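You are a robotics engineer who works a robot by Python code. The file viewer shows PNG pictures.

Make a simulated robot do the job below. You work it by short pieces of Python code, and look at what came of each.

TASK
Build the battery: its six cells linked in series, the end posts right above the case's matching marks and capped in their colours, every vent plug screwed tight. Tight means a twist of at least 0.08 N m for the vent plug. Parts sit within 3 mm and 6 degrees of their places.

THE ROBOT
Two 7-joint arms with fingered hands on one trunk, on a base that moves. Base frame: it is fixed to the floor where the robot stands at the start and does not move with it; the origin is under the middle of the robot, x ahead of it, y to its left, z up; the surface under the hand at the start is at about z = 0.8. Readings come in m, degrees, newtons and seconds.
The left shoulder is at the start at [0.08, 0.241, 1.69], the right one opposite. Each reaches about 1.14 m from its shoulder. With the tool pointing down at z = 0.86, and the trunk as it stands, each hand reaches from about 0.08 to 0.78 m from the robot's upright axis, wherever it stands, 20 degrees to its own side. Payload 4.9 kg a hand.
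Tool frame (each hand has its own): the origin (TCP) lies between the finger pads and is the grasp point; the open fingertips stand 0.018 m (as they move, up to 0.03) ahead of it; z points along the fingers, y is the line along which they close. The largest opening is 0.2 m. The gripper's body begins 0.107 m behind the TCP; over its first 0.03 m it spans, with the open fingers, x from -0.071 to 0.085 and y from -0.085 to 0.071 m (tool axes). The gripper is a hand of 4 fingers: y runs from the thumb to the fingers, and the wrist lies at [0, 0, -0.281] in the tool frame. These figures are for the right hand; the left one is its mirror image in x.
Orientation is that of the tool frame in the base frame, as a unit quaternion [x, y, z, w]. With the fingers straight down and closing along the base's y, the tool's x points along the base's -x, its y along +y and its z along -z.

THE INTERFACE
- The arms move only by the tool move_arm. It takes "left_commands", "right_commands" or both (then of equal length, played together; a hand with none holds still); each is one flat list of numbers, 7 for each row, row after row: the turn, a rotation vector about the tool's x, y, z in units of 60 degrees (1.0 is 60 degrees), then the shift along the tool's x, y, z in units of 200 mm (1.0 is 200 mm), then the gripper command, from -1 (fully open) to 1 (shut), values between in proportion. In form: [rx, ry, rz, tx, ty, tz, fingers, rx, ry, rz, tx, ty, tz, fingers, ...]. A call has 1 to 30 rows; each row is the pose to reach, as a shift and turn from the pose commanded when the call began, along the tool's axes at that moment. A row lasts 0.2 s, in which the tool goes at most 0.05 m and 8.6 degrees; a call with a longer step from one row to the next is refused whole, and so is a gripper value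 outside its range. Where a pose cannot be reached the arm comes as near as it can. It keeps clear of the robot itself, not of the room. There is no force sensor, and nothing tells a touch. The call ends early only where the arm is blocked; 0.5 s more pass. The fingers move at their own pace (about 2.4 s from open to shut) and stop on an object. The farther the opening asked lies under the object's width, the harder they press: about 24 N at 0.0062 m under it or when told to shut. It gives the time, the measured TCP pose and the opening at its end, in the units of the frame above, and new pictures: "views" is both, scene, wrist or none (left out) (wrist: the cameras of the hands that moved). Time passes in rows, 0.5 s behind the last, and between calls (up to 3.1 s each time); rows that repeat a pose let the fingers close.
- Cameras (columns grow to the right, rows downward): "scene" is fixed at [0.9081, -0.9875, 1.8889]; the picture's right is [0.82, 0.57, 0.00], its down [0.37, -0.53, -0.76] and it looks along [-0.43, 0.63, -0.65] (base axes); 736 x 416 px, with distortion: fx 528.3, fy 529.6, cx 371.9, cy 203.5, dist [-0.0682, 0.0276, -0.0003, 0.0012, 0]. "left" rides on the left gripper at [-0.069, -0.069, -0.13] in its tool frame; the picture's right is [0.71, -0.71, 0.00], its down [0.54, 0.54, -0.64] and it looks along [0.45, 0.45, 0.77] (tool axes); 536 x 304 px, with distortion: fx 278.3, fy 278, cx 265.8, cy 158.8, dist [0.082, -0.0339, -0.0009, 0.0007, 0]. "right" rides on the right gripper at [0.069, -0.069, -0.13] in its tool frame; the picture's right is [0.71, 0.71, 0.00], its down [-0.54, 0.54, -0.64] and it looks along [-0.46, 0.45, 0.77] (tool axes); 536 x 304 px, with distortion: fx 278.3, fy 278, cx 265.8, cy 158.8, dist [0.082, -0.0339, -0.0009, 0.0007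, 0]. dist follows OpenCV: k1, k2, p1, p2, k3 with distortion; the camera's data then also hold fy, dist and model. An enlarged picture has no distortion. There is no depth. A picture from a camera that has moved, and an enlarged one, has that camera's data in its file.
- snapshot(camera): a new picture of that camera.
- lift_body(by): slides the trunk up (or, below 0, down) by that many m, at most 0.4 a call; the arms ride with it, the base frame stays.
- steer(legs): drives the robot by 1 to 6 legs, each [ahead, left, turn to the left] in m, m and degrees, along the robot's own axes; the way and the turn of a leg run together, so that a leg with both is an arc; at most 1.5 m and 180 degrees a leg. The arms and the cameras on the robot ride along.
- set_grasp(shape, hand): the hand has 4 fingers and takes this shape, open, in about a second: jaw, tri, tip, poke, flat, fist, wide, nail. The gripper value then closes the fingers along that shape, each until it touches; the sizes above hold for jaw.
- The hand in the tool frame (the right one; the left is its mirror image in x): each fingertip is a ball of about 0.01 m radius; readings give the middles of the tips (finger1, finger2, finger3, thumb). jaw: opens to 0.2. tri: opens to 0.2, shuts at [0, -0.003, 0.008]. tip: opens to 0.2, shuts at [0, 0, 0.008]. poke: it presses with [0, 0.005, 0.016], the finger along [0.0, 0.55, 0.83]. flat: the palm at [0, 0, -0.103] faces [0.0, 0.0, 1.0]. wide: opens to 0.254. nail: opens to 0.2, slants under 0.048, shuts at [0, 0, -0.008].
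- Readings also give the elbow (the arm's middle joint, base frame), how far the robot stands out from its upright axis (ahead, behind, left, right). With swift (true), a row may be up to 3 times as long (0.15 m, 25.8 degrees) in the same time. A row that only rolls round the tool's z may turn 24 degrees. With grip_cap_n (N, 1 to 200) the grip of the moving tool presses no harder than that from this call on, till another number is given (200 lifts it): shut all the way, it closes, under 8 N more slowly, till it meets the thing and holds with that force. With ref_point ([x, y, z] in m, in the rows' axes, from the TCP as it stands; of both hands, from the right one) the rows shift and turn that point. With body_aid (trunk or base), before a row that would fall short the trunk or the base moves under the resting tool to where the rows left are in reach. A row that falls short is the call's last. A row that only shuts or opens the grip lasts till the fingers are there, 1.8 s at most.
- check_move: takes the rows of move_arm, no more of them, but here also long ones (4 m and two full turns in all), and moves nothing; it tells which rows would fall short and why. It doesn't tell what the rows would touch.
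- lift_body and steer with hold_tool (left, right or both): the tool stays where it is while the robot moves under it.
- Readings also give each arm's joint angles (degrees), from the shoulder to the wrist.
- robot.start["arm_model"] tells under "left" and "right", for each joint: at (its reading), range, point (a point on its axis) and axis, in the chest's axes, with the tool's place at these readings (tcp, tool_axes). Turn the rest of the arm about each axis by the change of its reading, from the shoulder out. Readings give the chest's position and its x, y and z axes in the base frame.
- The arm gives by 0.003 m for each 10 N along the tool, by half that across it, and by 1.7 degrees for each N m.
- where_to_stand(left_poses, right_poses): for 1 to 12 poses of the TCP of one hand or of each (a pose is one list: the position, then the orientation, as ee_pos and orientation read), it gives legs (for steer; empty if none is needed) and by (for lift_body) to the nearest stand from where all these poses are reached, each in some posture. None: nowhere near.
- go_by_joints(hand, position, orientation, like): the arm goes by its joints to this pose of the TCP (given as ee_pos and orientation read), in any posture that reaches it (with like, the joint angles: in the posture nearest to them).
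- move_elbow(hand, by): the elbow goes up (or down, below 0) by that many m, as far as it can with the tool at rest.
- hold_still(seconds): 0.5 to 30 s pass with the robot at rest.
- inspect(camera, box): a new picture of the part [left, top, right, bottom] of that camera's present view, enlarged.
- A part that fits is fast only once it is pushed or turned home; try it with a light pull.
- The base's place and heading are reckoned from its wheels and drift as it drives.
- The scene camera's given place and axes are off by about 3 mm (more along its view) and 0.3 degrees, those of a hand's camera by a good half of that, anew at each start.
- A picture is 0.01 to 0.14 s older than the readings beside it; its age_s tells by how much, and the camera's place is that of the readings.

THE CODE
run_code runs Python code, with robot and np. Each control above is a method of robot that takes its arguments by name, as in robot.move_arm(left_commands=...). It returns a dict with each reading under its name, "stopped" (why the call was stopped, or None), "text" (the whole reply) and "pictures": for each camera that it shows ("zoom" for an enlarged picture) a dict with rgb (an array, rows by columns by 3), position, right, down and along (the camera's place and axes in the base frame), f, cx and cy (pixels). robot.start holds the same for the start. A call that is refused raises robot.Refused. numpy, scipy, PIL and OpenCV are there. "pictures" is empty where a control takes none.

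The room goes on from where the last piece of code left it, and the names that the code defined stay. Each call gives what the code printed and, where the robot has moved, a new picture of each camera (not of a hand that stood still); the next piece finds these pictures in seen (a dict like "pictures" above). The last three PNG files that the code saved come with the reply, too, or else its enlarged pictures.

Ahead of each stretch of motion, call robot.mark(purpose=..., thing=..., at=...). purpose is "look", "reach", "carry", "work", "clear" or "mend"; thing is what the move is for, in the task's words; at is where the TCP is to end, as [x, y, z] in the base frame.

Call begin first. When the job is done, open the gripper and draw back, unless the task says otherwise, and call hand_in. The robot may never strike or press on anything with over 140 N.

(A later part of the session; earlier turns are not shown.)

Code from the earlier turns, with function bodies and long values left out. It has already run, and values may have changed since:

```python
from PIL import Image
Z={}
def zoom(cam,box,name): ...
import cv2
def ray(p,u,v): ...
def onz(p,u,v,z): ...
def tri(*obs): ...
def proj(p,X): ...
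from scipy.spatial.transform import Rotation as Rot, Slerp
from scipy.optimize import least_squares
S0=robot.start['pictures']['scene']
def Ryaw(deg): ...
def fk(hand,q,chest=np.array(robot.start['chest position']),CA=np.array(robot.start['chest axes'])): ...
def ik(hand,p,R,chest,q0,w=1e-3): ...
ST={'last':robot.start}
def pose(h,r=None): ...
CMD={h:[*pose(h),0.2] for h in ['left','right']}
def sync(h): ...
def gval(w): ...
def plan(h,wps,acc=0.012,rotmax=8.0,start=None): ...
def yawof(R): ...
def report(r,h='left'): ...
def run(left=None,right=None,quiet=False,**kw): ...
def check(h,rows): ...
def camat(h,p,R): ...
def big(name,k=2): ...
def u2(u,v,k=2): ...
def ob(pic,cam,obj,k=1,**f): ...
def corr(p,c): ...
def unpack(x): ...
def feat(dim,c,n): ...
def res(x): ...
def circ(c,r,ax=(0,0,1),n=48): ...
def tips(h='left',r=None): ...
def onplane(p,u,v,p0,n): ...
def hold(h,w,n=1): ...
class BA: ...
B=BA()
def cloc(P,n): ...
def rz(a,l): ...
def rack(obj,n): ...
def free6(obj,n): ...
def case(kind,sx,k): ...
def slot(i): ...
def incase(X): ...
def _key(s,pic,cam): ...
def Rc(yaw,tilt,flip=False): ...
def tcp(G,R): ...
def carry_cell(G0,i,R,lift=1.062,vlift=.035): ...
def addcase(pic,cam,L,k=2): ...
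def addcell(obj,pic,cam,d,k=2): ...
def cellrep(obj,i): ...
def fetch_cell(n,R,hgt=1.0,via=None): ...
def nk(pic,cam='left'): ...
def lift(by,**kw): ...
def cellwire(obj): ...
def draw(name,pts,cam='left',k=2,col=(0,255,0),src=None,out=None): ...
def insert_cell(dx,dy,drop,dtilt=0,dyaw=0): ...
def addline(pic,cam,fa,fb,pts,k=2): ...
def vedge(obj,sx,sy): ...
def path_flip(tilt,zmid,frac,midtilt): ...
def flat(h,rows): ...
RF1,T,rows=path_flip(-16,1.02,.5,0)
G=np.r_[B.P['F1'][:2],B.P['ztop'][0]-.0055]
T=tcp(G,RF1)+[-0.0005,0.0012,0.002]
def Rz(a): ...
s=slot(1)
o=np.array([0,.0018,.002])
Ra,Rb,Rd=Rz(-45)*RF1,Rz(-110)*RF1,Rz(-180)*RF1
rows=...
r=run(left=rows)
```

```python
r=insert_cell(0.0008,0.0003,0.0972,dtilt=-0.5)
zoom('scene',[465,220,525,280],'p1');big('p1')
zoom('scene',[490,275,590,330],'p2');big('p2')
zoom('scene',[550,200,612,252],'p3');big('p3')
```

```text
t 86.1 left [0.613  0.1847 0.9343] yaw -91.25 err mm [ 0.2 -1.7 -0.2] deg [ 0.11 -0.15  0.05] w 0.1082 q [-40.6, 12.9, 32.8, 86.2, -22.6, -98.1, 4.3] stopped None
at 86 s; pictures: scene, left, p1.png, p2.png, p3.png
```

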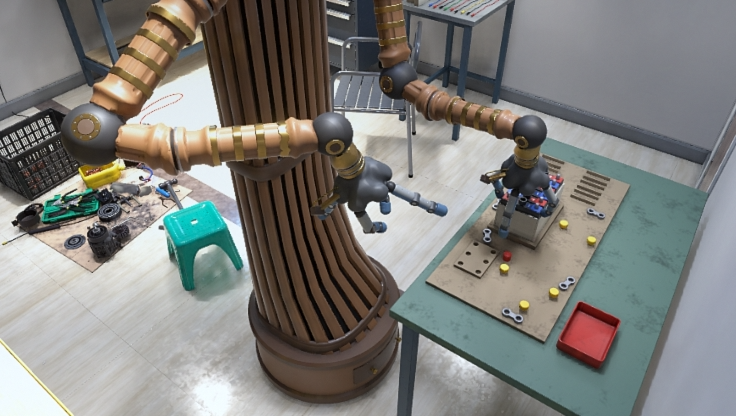

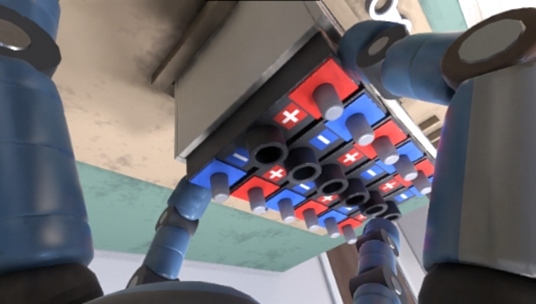

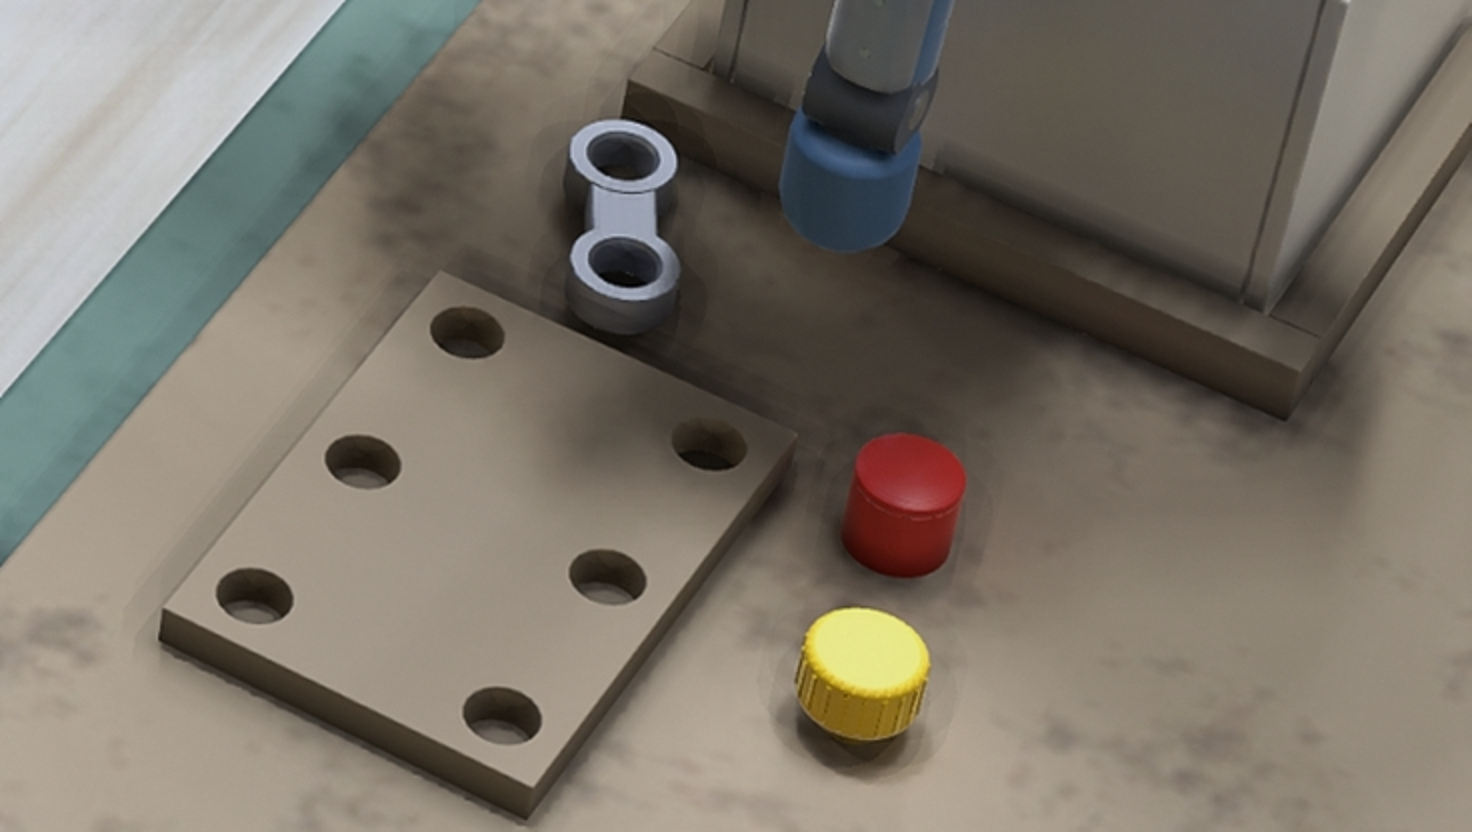

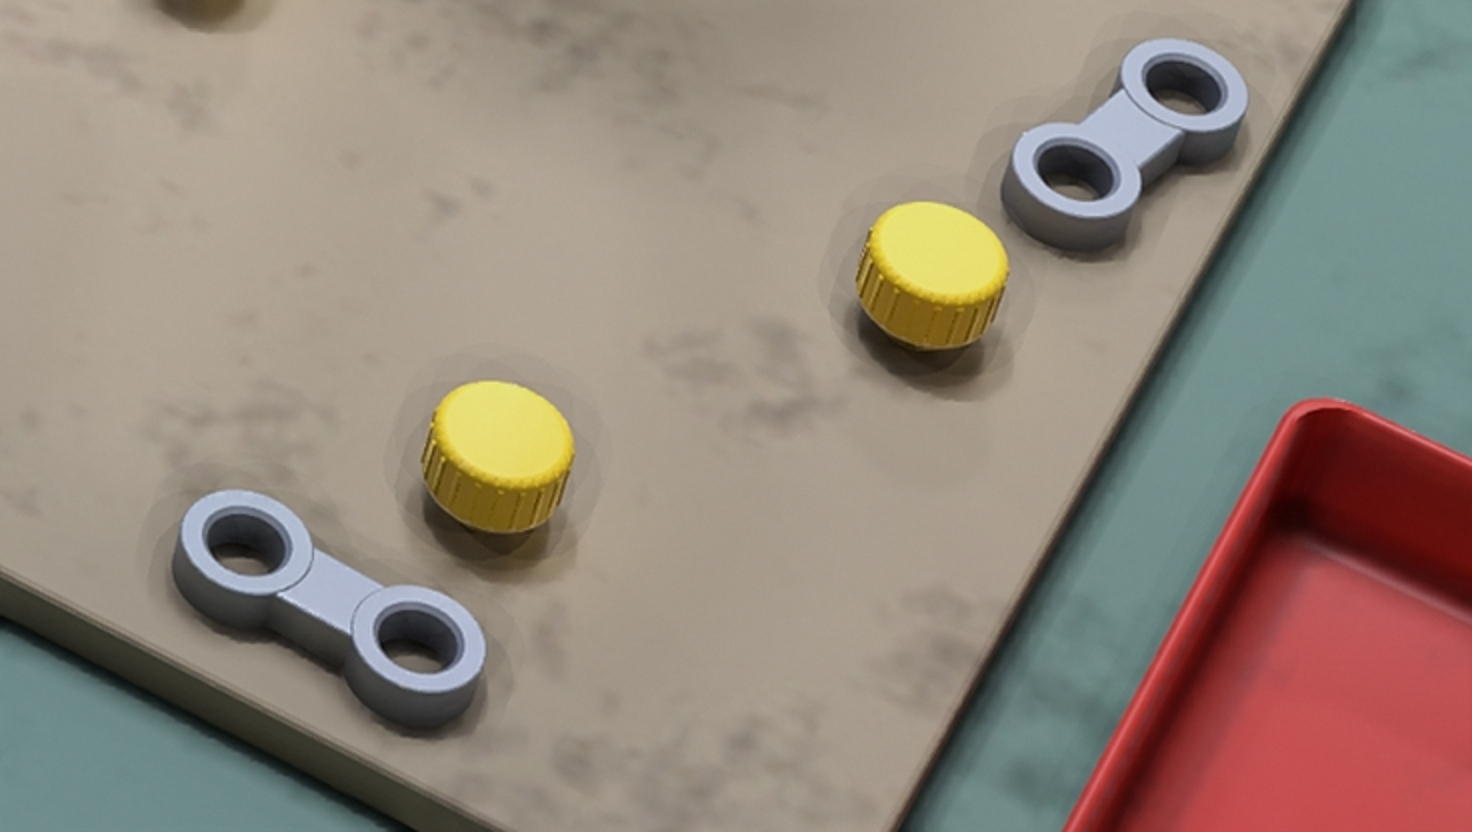

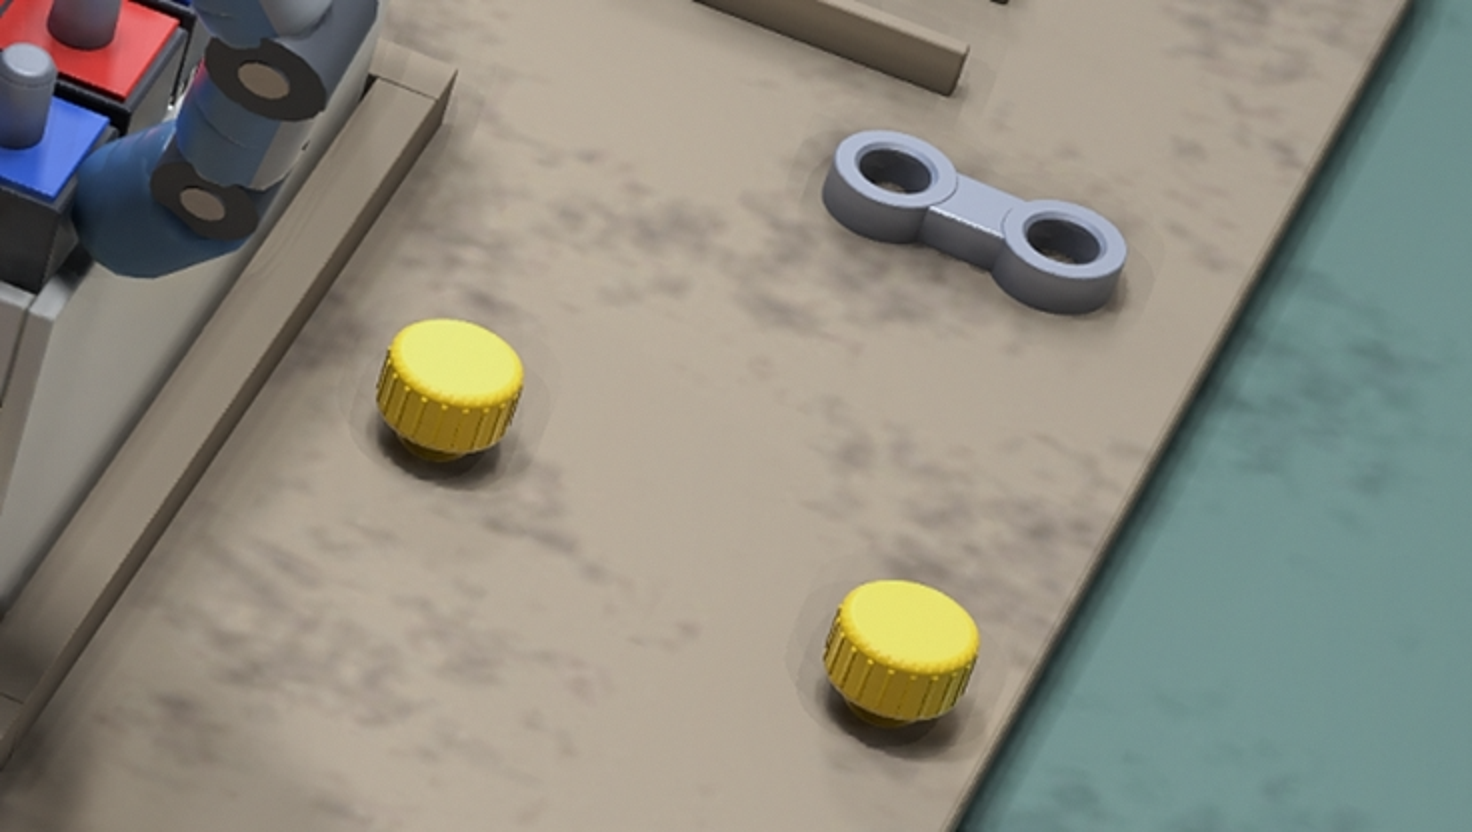

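```python
def T3(*L):
    return tri(*[(B.cam(p,'scene' if p[0] in 'sp' else 'right' if p[0]=='r' else 'left'),*u2(u,v,k)) for p,u,v,k in L])
PT={}
for n,L in dict(D=[('p3',455,359,2),('l21',719,331,2)],E=[('p3',907,622,2),('l15',250,428,2),('l18',184,373,2),('l20',145,372,2)],
  F=[('l14',424,139,2),('l15',846,386,2),('l13',894,450,2)],blue=[('l14',316,236,2),('l15',729,454,2),('l13',777,513,2)],
  k4a=[('p3',895,168,2),('l14',140,396,2),('l7',552,546,2),('l15',515,571,2)],k4b=[('p3',1064,238,2),('l14',102,434,2),('l7',510,573,2)],
  k5a=[('r4',312,104,1),('r6',1071-441,607-474,2),('s15',352,565,2),('l9',827,22,2)],k5b=[('r4',335,140,1),('r6',1071-418,607-429,2),('l8',842,35,2),('l7',822,17,2)],
  k1a=[('p1',623,155,2),('r2',470,126,1)],k1b=[('p1',625,263,2),('r2',432,112,1)],k2a=[('p2',246,539,2),('r2',86,54,1)],k2b=[('p2',418,637,2),('r2',59,86,1)],
  k3a=[('p2',1076,168,2),('r2',183,266,1)],k3b=[('p2',1183,84,2),('r2',201,292,1)],red=[('p1',910,470,2),('r2',330,155,1)],A=[('p1',866,650,2),('r2',273,122,1)],Bp=[('p2',503,430,2),('r2',103,125,1)],Cp=[('p2',937,248,2),('r2',151,233,1)]).items():
    X,e=T3(*L);PT[n]=X;print(n,X,np.round(np.array(e)*1000,1))
print('board z',B.P['ztop']-B.P['cdim'][6])
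def height(pic,X,u,v,k=2):
    o,d=ray(B.cam(pic,'scene'),*u2(u,v,k));t=((X[:2]-o[:2])@d[:2])/(d[:2]@d[:2]);return (o+t*d)[2]
cs=B.cam('p2','scene')
a=onz(cs,*u2(412,689),.8215);print('link side',a,height('p2',a,405,730)-.8215)
for nm,(p1_,p2_) in dict(ring=((352,628),(485,648)),hole=((380,632),(456,644)),holeout=((374,631),(463,645)),waist=((316,548),(277,598))).items(): print(nm,np.linalg.norm(onz(cs,*u2(*p1_),.8215)-onz(cs,*u2(*p2_),.8215)))
print('plug dia',np.linalg.norm(onz(cs,*u2(422,460),.828)-onz(cs,*u2(576,462),.828)))
cs=B.cam('p3','scene');a=onz(cs,*u2(447,406),PT['D'][2]-.001);print('plug head bottom',height('p3',a,438,457),PT['D'])
cs=B.cam('p1','scene');print('cap dia',np.linalg.norm(onz(cs,*u2(853,470),.833)-onz(cs,*u2(966,483),.833)),'holes',np.linalg.norm(onz(cs,*u2(462,712),.82)-onz(cs,*u2(542,719),.82)))
a=onz(cs,*u2(1296,374),.8255);print('frame',height('p1',a,1285,419)-.8255);a=onz(cs,*u2(535,789),.82);print('plate',height('p1',a,528,819)-.82)
print([onz(cs,*u2(u,v),.8205) for u,v in [(440,271),(797,434),(535,789),(162,606)]],[onz(cs,*u2(u,v),.8245) for u,v in [(628,82),(1296,374)]])
cs=B.cam('p3','scene');a=onz(cs,*u2(960,57),.825);print('rail',a,height('p3',a,950,94)-.825)
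print('board',[onz(B.cam(S0,'scene'),u,v,.8136) for u,v in [(426,281),(545,339),(630,185)]])
```

```text
D [0.7218 0.2926 0.8324] [0.9 0.9]
E [0.8121 0.2687 0.8324] [0.5 0.2 0.6 0.8]
F [0.5955 0.4239 0.832 ] [0.4 0.4 0.4]
blue [0.6488 0.4189 0.8314] [0.1 0.1 0.1]
k4a [0.7713 0.4067 0.8221] [0.7 0.4 1.1 0.2]
k4b [0.8039 0.4048 0.8216] [0.8 0.6 1.4]
k5a [0.5176 0.256  0.8257] [0.6 0.5 0.6 0.7]
k5b [0.5193 0.2912 0.8236] [1.  0.4 0.8 0.4]
k1a [0.5428 0.1372 0.8241] [0.2 0.2]
k1b [0.5573 0.1072 0.824 ] [0.2 0.2]
k2a [ 0.711  -0.1054  0.8231] [0.7 0.7]
k2b [ 0.7444 -0.1073  0.8224] [0.1 0.1]
k3a [0.8026 0.0603 0.823 ] [0.2 0.2]
k3b [0.8123 0.0902 0.8243] [0.1 0.1]
red [0.6336 0.0734 0.8346] [0.4 0.4]
A [0.6465 0.023  0.8344] [0.1 0.1]
Bp [ 0.7407 -0.0672  0.8344] [0.7 0.7]
Cp [0.7893 0.0159 0.8348] [0.4 0.4]
board z [0.8136]
link side [ 0.7478 -0.1175  0.8215] -0.011030710144635969
ring 0.022487081459697966
hole 0.012848312131099392
holeout 0.015045991335622923
waist 0.014056338738775523
plug dia 0.026943935575044434
plug head bottom 0.8188906610577589 [0.7218 0.2926 0.8324]
cap dia 0.022318745436180665 holes 0.015575830378367482
frame -0.012973461187458457
plate -0.0087718021978066
[array([0.5252, 0.0869, 0.8205]), array([0.6069, 0.0846, 0.8205]), array([ 0.6049, -0.0342,  0.8205]), array([ 0.5221, -0.0318,  0.8205])] [array([0.5341, 0.1587, 0.8245]), array([0.6857, 0.1545, 0.8245])]
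rail [0.7718 0.4447 0.825 ] -0.009337253000977208
board [array([ 0.4873, -0.1236,  0.8136]), array([ 0.8221, -0.1233,  0.8136]), array([0.8404, 0.6238, 0.8136])]
at 86 s; pictures: none, as the robot has not moved
```

```python
p_,R_=np.array([0.6128,0.2197,0.9328]),Ryaw(-91.15);cs=B.cam('s12','scene')
for nm,(u,v,off) in dict(base=(1006,195,0),pip=(1057,435,-.011),dip=(997,551,-.011),tpip=(393,183,-.011),tdip=(436,317,-.011),palmR=(1064,130,0),palmL=(545,120,0)).items():
    print(nm,R_.inv().apply(onplane(cs,*u2(u,v),p_+R_.apply([off,0,0]),R_.apply([1,0,0]))-p_))
zoom('scene',[310,135,450,225],'s27');big('s27')
```

```text
base [ 0.      0.0571 -0.1101]
pip [-0.011   0.0864 -0.0564]
dip [-0.011   0.0803 -0.0163]
tpip [-0.011 -0.09  -0.057]
tdip [-0.011  -0.0719 -0.0214]
palmR [ 0.      0.0661 -0.1333]
palmL [ 0.     -0.0578 -0.0841]
at 86 s; pictures: s27.png
```

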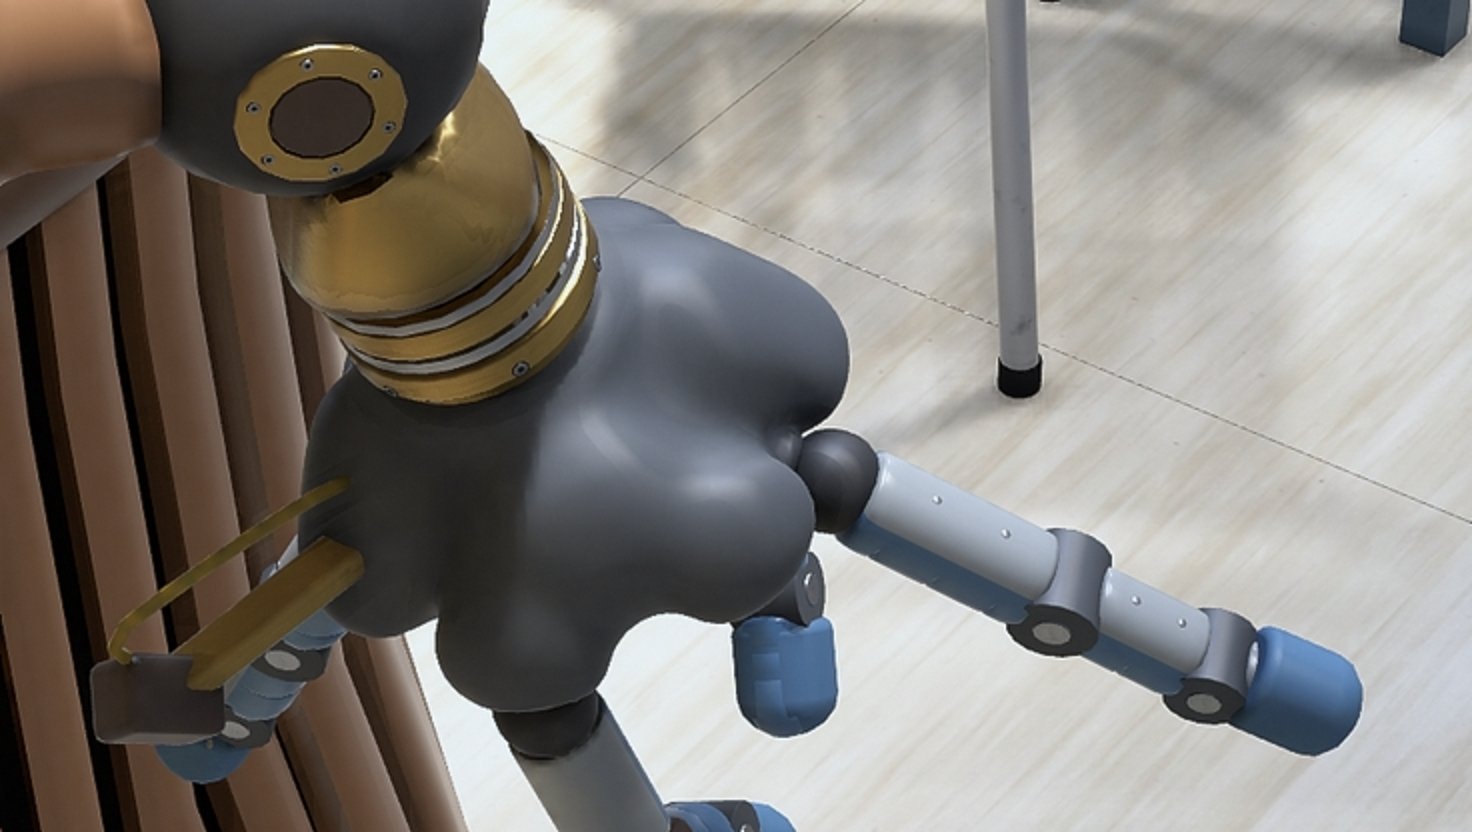

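```python
ZB=0.8135
def finger_pts(r,thumb=False):
    t=(r-.021)/(.0647-.021)
    pip=np.array([.063,-.046])+t*np.array([.027,-.011]) if thumb else np.array([.0555,-.0486])+t*np.array([.031,-.008])
    dip=np.array([.037,-.017])+t*np.array([.036,-.004]) if thumb else np.array([.0367,-.0144])+t*np.array([.0436,-.002])
    return [np.array([.055,-.11]),pip,dip,np.array([r,.008])]
def hand_spheres(w,shape='tip',held=False):
    S=[];tag=[]
    for i,d in enumerate([(-1,0),(0,1),(1,0),(0,-1)]):
        if shape=='tip' and i in (0,2):
            b=np.array([.055,-.11]);e=np.array([.115,.0065] if held else [.146,-.013]);J=[b,b+(e-b)*.48,b+(e-b)*.79,e]
        else: J=finger_pts(w/2+.01,i==3)
        for k in range(3):
            for f in np.linspace(0,1,6 if k<2 else 5):
                q=J[k]+(J[k+1]-J[k])*f;rad=[.0125,.012,.0128][k]
                if k==2 and f>.9: rad=.010
                elif k==2 and f>.7: rad=.012
                S.append([d[0]*q[0],d[1]*q[0],q[1],rad]);tag.append(f'f{i+1}s{k}')
    for a in np.linspace(0,2*np.pi,16,endpoint=False): S.append([.048*np.cos(a),.048*np.sin(a),-.125,.022]);tag.append('palm')
    S.append([0,0,-.125,.022]);tag.append('palm');S.append([-.075,-.075,-.14,.018]);tag.append('cam')
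    return np.array(S),np.array(tag)
def sd_box(X,c,h,yaw=0):
    d=X-c;ca,sa=np.cos(yaw),np.sin(yaw);d=np.abs(np.stack([d[:,0]*ca+d[:,1]*sa,-d[:,0]*sa+d[:,1]*ca,d[:,2]],1))-h
    return np.linalg.norm(np.maximum(d,0),axis=1)+np.minimum(d.max(1),0)
def sd_cyl(X,c,r,z0,z1):
    d=np.stack([np.linalg.norm(X[:,:2]-c[:2],axis=1)-r,np.abs(X[:,2]-(z0+z1)/2)-(z1-z0)/2],1)
    return np.linalg.norm(np.maximum(d,0),axis=1)+np.minimum(d.max(1),0)
cc=B.P['case'];KY=cc[2];ZT=cc[3]+.0188
def cpt(x,i,z=0): return np.array([cc[0],cc[1],0])+rz(KY,[x,(i-3.5)*.0331,z])
ENV={}
ENV['case']=lambda X:sd_box(X,np.array([cc[0],cc[1],(cc[3]+ZB)/2]),np.array([.0623,.1015,(cc[3]-ZB)/2]),KY)
ENV['heads']=lambda X:sd_box(X,np.array([cc[0],cc[1],ZT-.01]),np.array([.0565,.0965,.0105]),KY)
ENV['frame']=lambda X:sd_box(X,np.array([cc[0],cc[1],ZB+.006]),np.array([.076,.1145,.006]),KY)
ENV['plate']=lambda X:sd_box(X,np.array([.565,.0265,ZB+.004]),np.array([.0415,.0595,.004]),KY)
ENV['railsN']=lambda X:sd_box(X,np.array([.575,.533,ZB+.005]),np.array([.039,.082,.005]),KY)
ENV['railsF']=lambda X:sd_box(X,np.array([.7345,.5285,ZB+.005]),np.array([.039,.082,.005]),KY)
tr=[onz(B.cam(S0,'scene'),u,v,.83) for u,v in [(579,301),(621,319),(603,363),(557,343)]];print(tr)
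ENV['tray']=lambda X:sd_box(X,np.r_[np.mean(tr,0)[:2],.815],np.array([.06,.085,.016]))
for i in range(1,7):
    ENV[f'neck{i}']=lambda X,i=i:sd_cyl(X,cpt(0,i),.0113,ZT,ZT+.0125)
    for sx in (-1,1): ENV[f'post{i}{sx:+d}']=lambda X,i=i,sx=sx:sd_cyl(X,cpt(.042*sx,i),.005,ZT,ZT+.017)
def setpart(n):
    if n[0]=='k': ENV[n]=lambda X:np.minimum(sd_cyl(X,PT[n+'a'],.0113,ZB,ZB+.01),sd_cyl(X,PT[n+'b'],.0113,ZB,ZB+.01))
    else: ENV[n]=lambda X:sd_cyl(X,PT[n],.0113 if n in('red','blue') else .0135,ZB,ZB+.02)
for n in ['k1','k2','k3','k4','k5','A','Bp','Cp','D','E','F','red','blue']: setpart(n)
def clear(p,R,w,shape='tip',held=False,skip=(),floor=True):
    S,tag=hand_spheres(w,shape,held);X=p+R.apply(S[:,:3]);best=(9,'','')
    for n,f in ENV.items():
        if n in skip: continue
        d=f(X)-S[:,3];k=d.argmin()
        if d[k]<best[0]: best=(round(float(d[k]),4),n,str(tag[k]))
    return best
def Rg(yaw,tilt=0,tdir=0):
    """tool down with yaw; wrist leaned by tilt toward the compass direction tdir"""
    return Rot.from_rotvec(np.radians(tilt)*np.array([-np.sin(np.radians(tdir)),np.cos(np.radians(tdir)),0]))*Ryaw(yaw)
def graspclear(G,R,wo,wc,shape,skip):
    T=tcp(G,R);return min(clear(T,R,wo,shape,False,skip),clear(T,R,wc,shape,True,skip),clear(T+[0,0,.03],R,wo,shape,False,skip))
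for n in ['k1','k2','k3','k4','k5']:
    a,b=PT[n+'a'],PT[n+'b'];G_=np.r_[(a+b)[:2]/2,ZB+.0105];ang=np.degrees(np.arctan2(*(b-a)[1::-1]))
    print(n,G_,round(ang,1),[(round(y),graspclear(G_,Rg(y),.028,.013,'tip',[n])) for y in ((ang+90)%180-90,(ang+90)%180-270)])
for n in ['A','Bp','Cp','D','E','F','red','blue']:
    G_=np.r_[PT[n][:2],ZB+.0145];wc=.0225 if n in('red','blue') else .026
    for shape,tl in (('tip',0),('tip',10),('jaw',0),('jaw',10),('jaw',16)):
        if n in('A','Bp','Cp','E') and (tl or shape=='jaw'): continue
        td=dict(D=0,F=90,blue=80,red=-90).get(n,0)
        res_=sorted([(graspclear(G_,Rg(y,tl,td),wc+.008,wc,shape,[n]),y) for y in range(-180,180,5)],reverse=True)
        print(n,shape,tl,res_[:3])
```

```text
[array([0.8544, 0.0245, 0.83  ]), array([0.9612, 0.0267, 0.83  ]), array([ 0.9604, -0.1254,  0.83  ]), array([ 0.8516, -0.1315,  0.83  ])]
k1 [0.55   0.1222 0.824 ] -64.2 [(-64, (-0.006, 'plate', 'f1s2')), (-244, (-0.006, 'plate', 'f3s2'))]
k2 [ 0.7277 -0.1064  0.824 ] -3.4 [(-3, (-0.011, 'Bp', 'f2s2')), (-183, (-0.0097, 'Bp', 'f4s2'))]
k3 [0.8074 0.0752 0.824 ] 72.1 [(72, (0.0044, 'Bp', 'f3s2')), (-108, (0.0044, 'Bp', 'f1s2'))]
k4 [0.7876 0.4057 0.824 ] -3.3 [(-3, (0.0015, 'blue', 'f3s2')), (-183, (0.0015, 'blue', 'f1s2'))]
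k5 [0.5184 0.2736 0.824 ] 87.2 [(87, (-0.0441, 'case', 'f4s0')), (-93, (-0.0369, 'case', 'f2s0'))]
A tip 0 [((0.0085, 'red', 'f4s2'), -130), ((0.0079, 'red', 'f2s2'), 50), ((0.0074, 'plate', 'f4s2'), -125)]
Bp tip 0 [((0.0193, 'k2', 'f4s2'), -95), ((0.019, 'k2', 'f2s2'), 85), ((0.017, 'k2', 'f4s2'), -90)]
Cp tip 0 [((0.0153, 'k3', 'f4s2'), -145), ((0.015, 'k3', 'f2s2'), 35), ((0.0134, 'tray', 'f4s2'), 105)]
D tip 0 [((-0.017, 'case', 'f1s0'), 125), ((-0.0185, 'case', 'f2s0'), 120), ((-0.021, 'case', 'f2s0'), 115)]
D tip 10 [((-0.0077, 'case', 'f2s0'), 120), ((-0.0102, 'case', 'f2s0'), 115), ((-0.0119, 'case', 'f3s1'), -55)]
D jaw 0 [((-0.0106, 'case', 'f2s0'), 45), ((-0.0106, 'case', 'f1s0'), 135), ((-0.0124, 'case', 'f3s0'), 40)]
D jaw 10 [((0.0, 'case', 'f2s0'), 45), ((0.0, 'case', 'f1s0'), 135), ((-0.0016, 'case', 'f3s0'), 40)]
D jaw 16 [((0.0048, 'frame', 'f2s2'), 45), ((0.0048, 'frame', 'f1s2'), 135), ((0.0044, 'frame', 'f3s2'), 40)]
E tip 0 [((0.0342, 'D', 'f4s2'), -125), ((0.0325, 'D', 'f4s2'), -120), ((0.0324, 'D', 'f2s2'), 55)]
F tip 0 [((-0.003, 'case', 'f1s0'), -135), ((-0.0044, 'case', 'f2s0'), -140), ((-0.0056, 'case', 'f4s0'), 45)]
F tip 10 [((-0.0021, 'case', 'f1s0'), -130), ((-0.0027, 'railsN', 'f2s2'), 50), ((-0.0036, 'railsN', 'f4s2'), -135)]
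F jaw 0 [((-0.0026, 'case', 'f2s0'), 135), ((-0.0026, 'case', 'f1s0'), -135), ((-0.0044, 'case', 'f3s0'), 130)]
F jaw 10 [((-0.0036, 'railsN', 'f4s2'), -135), ((-0.0042, 'railsN', 'f3s2'), -45), ((-0.0042, 'railsN', 'f2s2'), 45)]
F jaw 16 [((-0.0056, 'railsN', 'f4s2'), -135), ((-0.006, 'railsN', 'f3s2'), -45), ((-0.006, 'railsN', 'f2s2'), 45)]
red tip 0 [((0.0062, 'A', 'f4s2'), -20), ((0.0056, 'A', 'f2s2'), 160), ((0.0037, 'A', 'f4s2'), -15)]
red tip 10 [((0.0027, 'plate', 'f4s2'), -30), ((0.0023, 'plate', 'f2s2'), 150), ((0.0018, 'Cp', 'f3s2'), 155)]
red jaw 0 [((0.0008, 'plate', 'f4s2'), -45), ((0.0008, 'plate', 'f3s2'), 45), ((0.0008, 'plate', 'f2s2'), 135)]
red jaw 10 [((0.0007, 'plate', 'f3s2'), 55), ((0.0007, 'plate', 'f3s2'), -35), ((0.0007, 'plate', 'f2s2'), 145)]
red jaw 16 [((0.0007, 'plate', 'f4s2'), -120), ((0.0007, 'plate', 'f3s2'), -30), ((0.0007, 'plate', 'f2s2'), 60)]
blue tip 0 [((-0.004, 'railsN', 'f3s2'), -55), ((-0.004, 'railsN', 'f1s2'), 130), ((-0.004, 'railsN', 'f1s2'), 125)]
blue tip 10 [((-0.008, 'case', 'f2s0'), 160), ((-0.0092, 'railsN', 'f1s2'), 155), ((-0.0094, 'case', 'f2s0'), 165)]
blue jaw 0 [((-0.0028, 'case', 'f4s0'), 40), ((-0.0031, 'case', 'f3s0'), 130), ((-0.0031, 'case', 'f2s0'), -140)]
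blue jaw 10 [((0.0058, 'case', 'f3s0'), 130), ((0.0058, 'case', 'f2s0'), -140), ((0.005, 'case', 'f3s0'), 45)]
blue jaw 16 [((0.0074, 'railsN', 'f1s2'), 125), ((0.007, 'railsF', 'f3s2'), -145), ((0.007, 'railsF', 'f2s2'), -55)]
at 86 s; pictures: none, as the robot has not moved
```

```python
def linkpose(n):
    a,b=PT[n+'a'],PT[n+'b'];return np.r_[(a+b)[:2]/2,ZB+.0105],np.degrees(np.arctan2(*(b-a)[1::-1]))
G,ang=linkpose('k3');R=Rg(ang-180);T=tcp(G,R);c=CMD['left'][0].copy()
rows=plan('left',[dict(p=c+[0,0,.004],w=.126,v=.006,b=0),dict(p=[c[0],c[1],.985],v=.035,b=.025),dict(p=T+[0,0,.125+.032],R=R,w=.03)])
print(len(rows));check('left',rows)
print(min(clear(p,R_,w,skip=['case','heads']) for p,R_,w in rows[3:]))
robot.mark(purpose='reach',thing='link',at=T.tolist())
r=run(left=rows)
r=lift(-0.125);print(r['left_fingertips'])
zoom('left',[150,20,390,200],'l24');big('l24')
zoom('scene',[485,150,575,230],'s28');big('s28')
```

```text
12
every row is in reach
left fingertips at the last pose, as now bent (base frame): [[0.772, -0.037, 0.98], [0.869, 0.054, 0.979], [0.846, 0.192, 0.983], [0.747, 0.093, 0.978]]
(0.02, 'post1-1', 'f4s2')
t 89.0 left [0.8072 0.0719 0.9862] yaw -107.73 err mm [-0.2 -3.3 -2.8] deg [ 0.16 -0.03  0.2 ] w 0.0342 q [-25.5, 44.2, 30.6, 47.1, -20.8, -87.0, -14.1] stopped None
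t 91.1 left [0.8074 0.0735 0.8619] yaw -107.73 err mm [-0.  -1.7 -2.1] deg [ 0.13 -0.19  0.2 ] w 0.0294 q [-25.9, 44.6, 32.1, 46.5, -22.0, -86.2, -14.5] stopped None
[0.0042, -0.003, 1.5018] [-0.518, 0.322]
[[-0.1463, 0.0001, -0.0133], [0.0008, 0.0245, 0.0086], [0.1459, -0.0003, -0.0131], [0.0, -0.0248, 0.0074]]
at 91 s; pictures: scene, right, left, l24.png, s28.png
```

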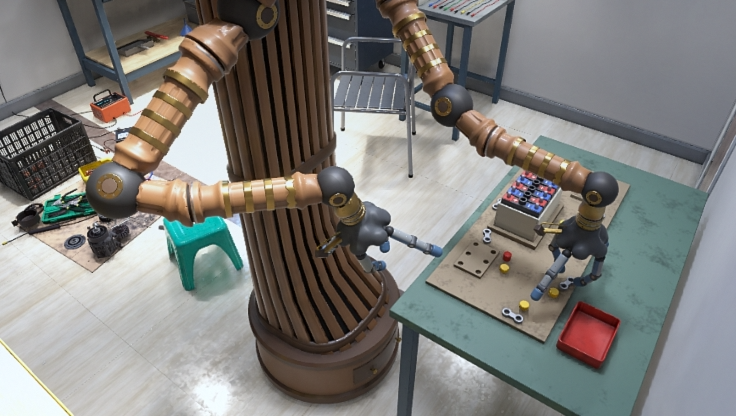

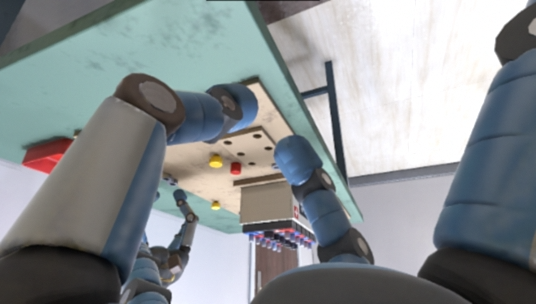

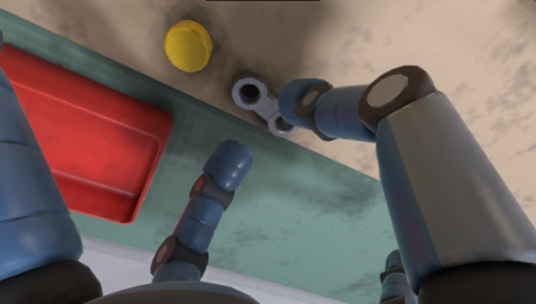

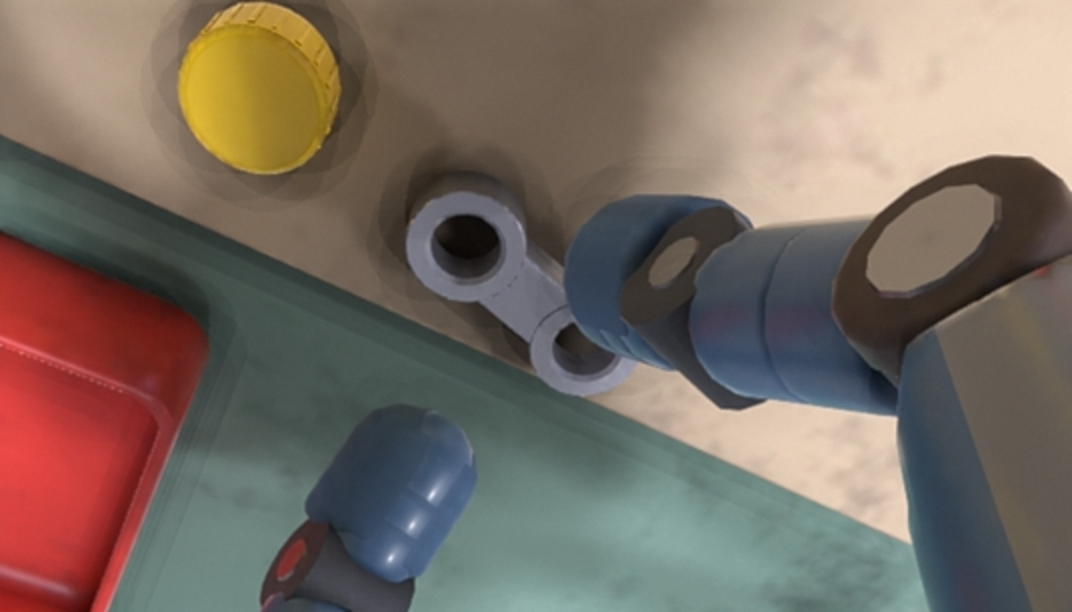

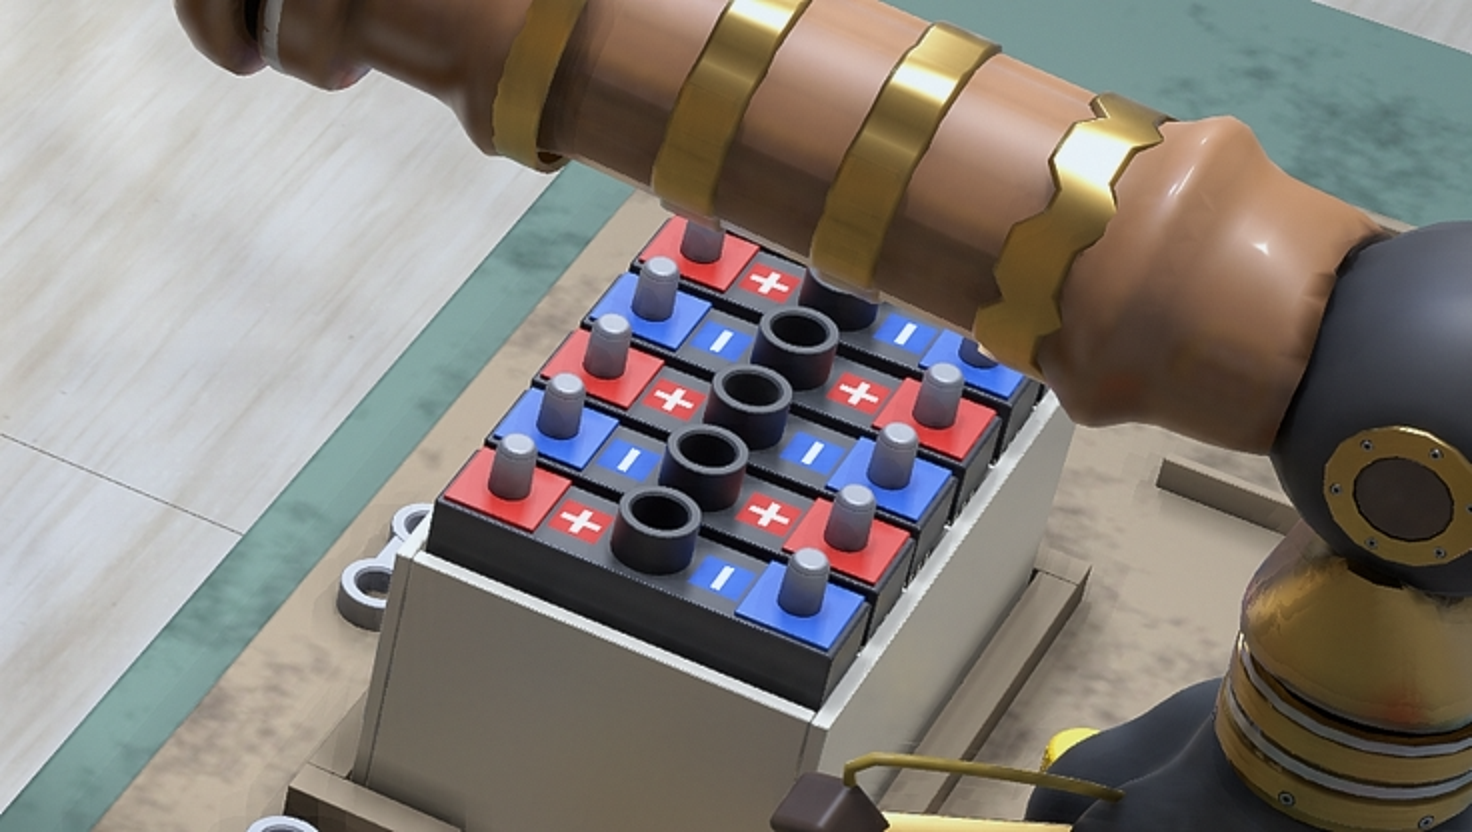

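```python
from scipy.ndimage import map_coordinates, gaussian_filter
def edgefit(views,model,x0,prior=None,rng=(8,5,3,2),show=None,minmag=2.0):
    """views: list of (pic,cam); model(x)->list of (points Nx3, polarity) curves. polarity: 0 any, +1 brighter on the left-normal side"""
    x=np.array(x0,float);IM={p:gaussian_filter(Z[p]['rgb'].astype(float),(0.9,0.9,0)) for p,c in views};CAM={p:B.cam(p,c) for p,c in views}
    for R_ in rng:
        data=[]
        for p,c in views:
            for ci,(L,mask) in enumerate(model(x,p)):
                uv=proj(CAM[p],L);t=np.gradient(uv,axis=0);t/=np.linalg.norm(t,axis=1)[:,None]+1e-9;n=np.stack([-t[:,1],t[:,0]],1)
                s=np.arange(-R_,R_+.01,.25);Q=uv[:,None]+s[None,:,None]*n[:,None]
                V=np.stack([map_coordinates(IM[p][...,k],[Q[...,1],Q[...,0]],order=1,mode='nearest') for k in range(3)],-1)
                g=np.linalg.norm(np.gradient(V,axis=1),axis=2)*4;gw=g*np.exp(-(s/(1.5*R_))**2);k=gw.argmax(1);mag=g[np.arange(len(k)),k]
                ok=(mag>minmag)&(k>0)&(k<len(s)-1)&mask&(uv[:,0]>3)&(uv[:,1]>3)&(uv[:,0]<IM[p].shape[1]-4)&(uv[:,1]<IM[p].shape[0]-4)
                data.append((p,ci,ok,Q[np.arange(len(k)),k],n))
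        def f(x):
            out=[];M={p:model(x,p) for p,c in views}
            for p,ci,ok,q,n in data: out.append(((proj(CAM[p],M[p][ci][0])-q)*n).sum(1)[ok])
            out=np.concatenate(out)
            return np.r_[out,(x-prior[0])/prior[1]*1.0] if prior is not None else out
        r=least_squares(f,x,loss='cauchy',f_scale=0.8,x_scale='jac');x=r.x
    print('edgefit n',len(r.fun),'med',np.median(np.abs(r.fun)).round(2))
    if show is not False:
        for p,c in views:
            im=draw(p,[L for L,m in model(x,p)],c)
            for pp,ci,ok,q,n in data:
                if pp==p:
                    for a in q[ok]: cv2.circle(im,tuple(int(round(v)) for v in (a+.5)*2-.5),1,(255,0,255),-1)
            Image.fromarray(im).save(p+'.png')
    return x
TH=np.linspace(0,2*np.pi,49)
def ring(c,r,R=None):
    L=r*np.stack([np.cos(TH),np.sin(TH),0*TH],1);return c+(R.apply(L) if R is not None else L)
def unhid(L,p,cam='left',w=None,pr=None):
    """mask of points not hidden by the hand's spheres"""
    pr=pr or pose('left');S,_=hand_spheres(w or ST['last']['left_grip_width']);X=pr[0]+pr[1].apply(S[:,:3]);o=B.cam(p,cam)['position']
    D=L-o;dist=np.linalg.norm(D,axis=1);D/=dist[:,None];t=(X-o)@D.T;d2=((X-o)**2).sum(1)[:,None]-t**2
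    return ~(((d2<(S[:,3:4]+.0012)**2)&(t<dist[None]+.003)&(t>.03)).any(0))
def linkmodel(x,p):
    R=Rot.from_rotvec([x[4],x[5],0])*Rot.from_rotvec([0,0,x[3]]);out=[]
    for s in (-1,1):
        for r in (x[7],x[8]):
            L=ring(x[:3]+R.apply([s*x[6]/2,0,0]),r,R);out.append((L,unhid(L,p,'scene' if p[0]=='s' else 'left')))
    return out
zoom('left',[215,60,315,150],'l25')
c=B.cam('l24','left');a=onz(c,*u2(466,246),.8235);b=onz(c,*u2(582,350),.8235);print(a,b,np.linalg.norm(a-b))
x0=np.r_[(a+b)/2,np.arctan2(*(b-a)[1::-1]),0,0,.0331,.011,.0073]
x=edgefit([('l25','left')],linkmodel,x0,(x0,np.array([1,1,.01,1,.001,.001,.00005,.001,.001])));print(x,np.degrees(x[3]))
```

```text
[0.8021 0.0604 0.8235] [0.8124 0.0914 0.8235] 0.03261304389422324
edgefit n 152 med 0.33
[ 0.8082  0.0767  0.8216  1.2773  0.     -0.      0.0331  0.0115  0.0067] 73.18638817167567
at 91 s; pictures: l25.png
```

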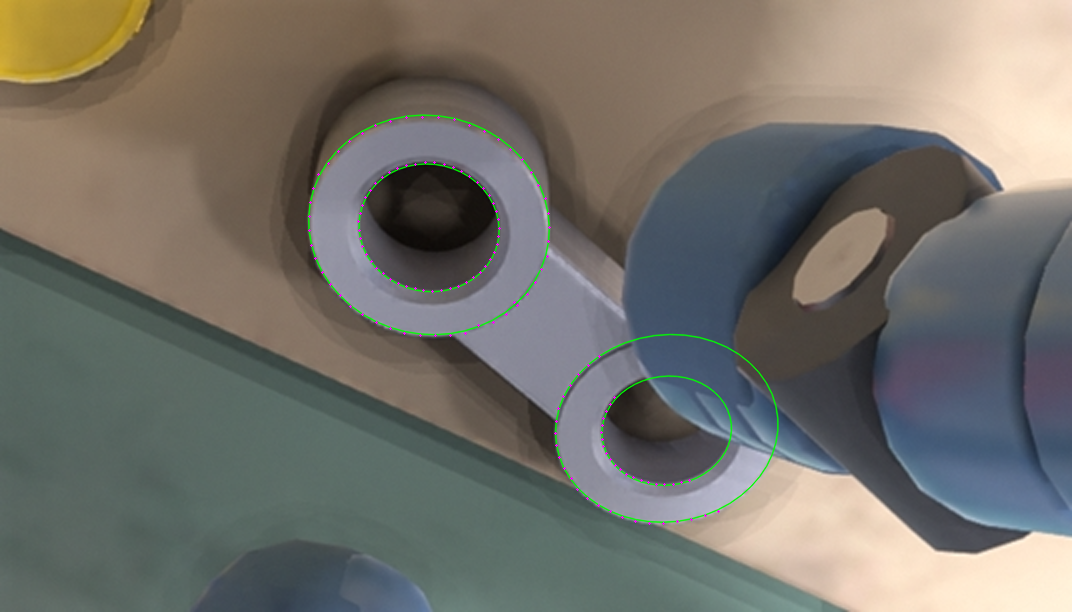

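```python
c=CMD['left'][0].copy();R=Rg(73.0-180);T=c+[0.0004,0.0028,-0.031]
rows=plan('left',[dict(p=T+[0,0,.012],R=R,v=.012,b=.004),dict(p=T,v=.006)]);rows+=[(T,R,0.004)]*2
r=run(left=rows,grip_cap_n=12);print(r['left_fingertips'])
zoom('left',[205,80,335,190],'l26');big('l26')
zoom('scene',[520,240,620,320],'s29');big('s29')
```

```text
t 93.1 left [0.8075 0.0757 0.8321] yaw -107.25 err mm [-0.3 -2.3 -0.9] deg [ 0.14 -0.18 -0.25] w 0.0086 q [-23.9, 45.6, 31.6, 39.9, -22.3, -81.1, -13.2] stopped None
[[-0.1463, 0.0001, -0.0133], [-0.0001, 0.0164, 0.0091], [0.1459, -0.0003, -0.0131], [-0.0005, -0.0149, 0.0091]]
at 93 s; pictures: scene, left, l26.png, s29.png
```

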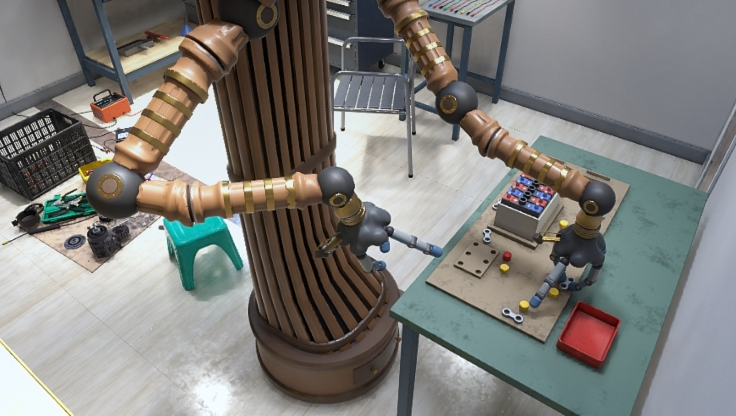

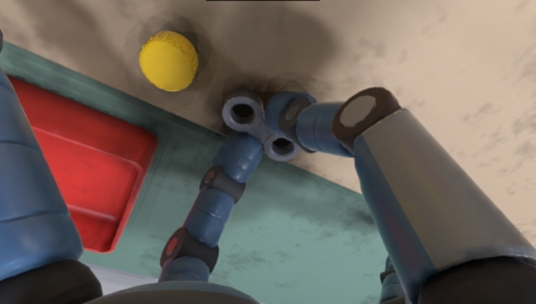

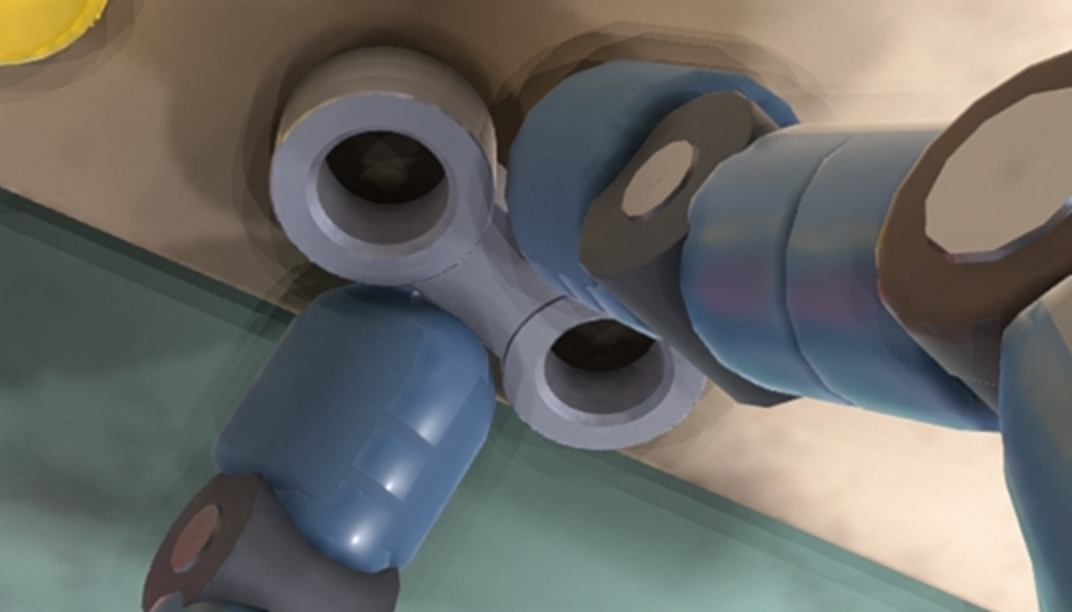

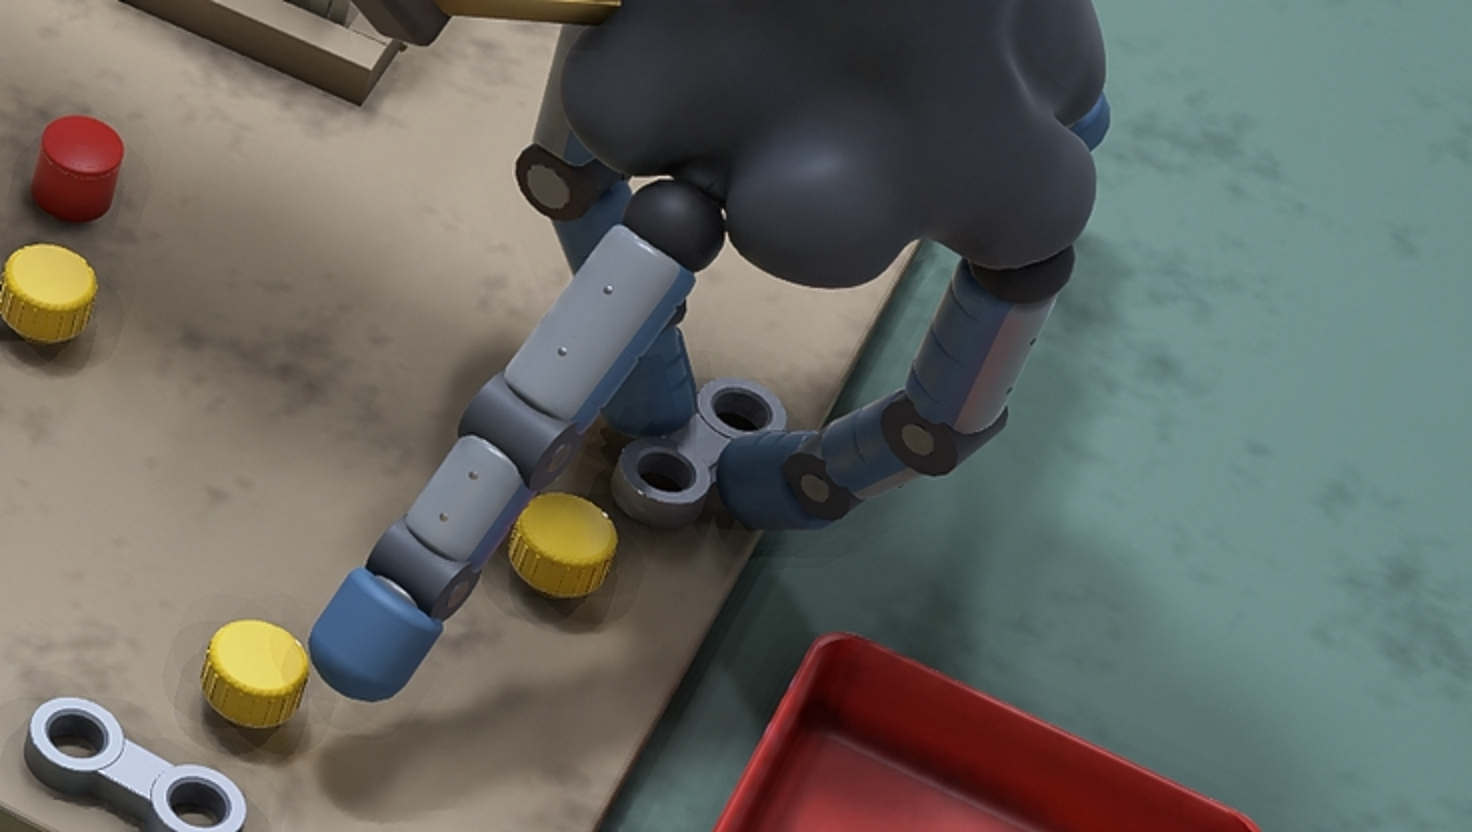

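```python
def pathclear(rows,skip=(),held=False,shape='tip'): return min(clear(p,R_,max(w,.012),shape,held,skip) for p,R_,w in rows)
RL=Ryaw(-90+np.degrees(KY));c=CMD['left'][0].copy();H=cpt(.0413,3.5,0.976)+[0,.002,0.001]
rows=plan('left',[dict(p=c+[0,0,.016],v=.008,b=0),dict(p=c+[-.01,.01,.10],v=.04,b=.04),dict(p=H+[.02,-.02,.02],R=RL,b=.02),dict(p=H,v=.015)])
print(len(rows),pathclear(rows[2:],['k3']),pathclear(rows[2:],['k3'],True));check('left',rows)
robot.mark(purpose='carry',thing='link',at=cpt(.042,3.5,.953).tolist())
r=run(left=rows);print(r['left_fingertips'],r['left_elbow'])
zoom('left',[195,70,345,200],'l27');big('l27')
zoom('scene',[505,155,575,210],'s30');big('s30')
```

```text
14 (0.016, 'post4+1', 'f2s2') (0.016, 'post4+1', 'f2s2')
every row is in reach
left fingertips at the last pose, as now bent (base frame): [[0.652, 0.123, 0.987], [0.671, 0.268, 0.965], [0.658, 0.415, 0.987], [0.64, 0.269, 0.965]]
t 96.4 left [0.6558 0.267  0.9751] yaw -91.46 err mm [ 0.6 -3.  -1.9] deg [ 0.08  0.08 -0.18] w 0.0078 q [-36.3, 28.1, 52.3, 99.1, -24.3, -114.9, -24.8] stopped None
[[-0.1433, -0.0007, -0.0126], [-0.0005, 0.0102, 0.0064], [0.1439, -0.0001, -0.0121], [0.0, -0.0114, 0.0069]] [0.2854, 0.1326, 1.1155]
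at 96 s; pictures: scene, left, l27.png, s30.png
```

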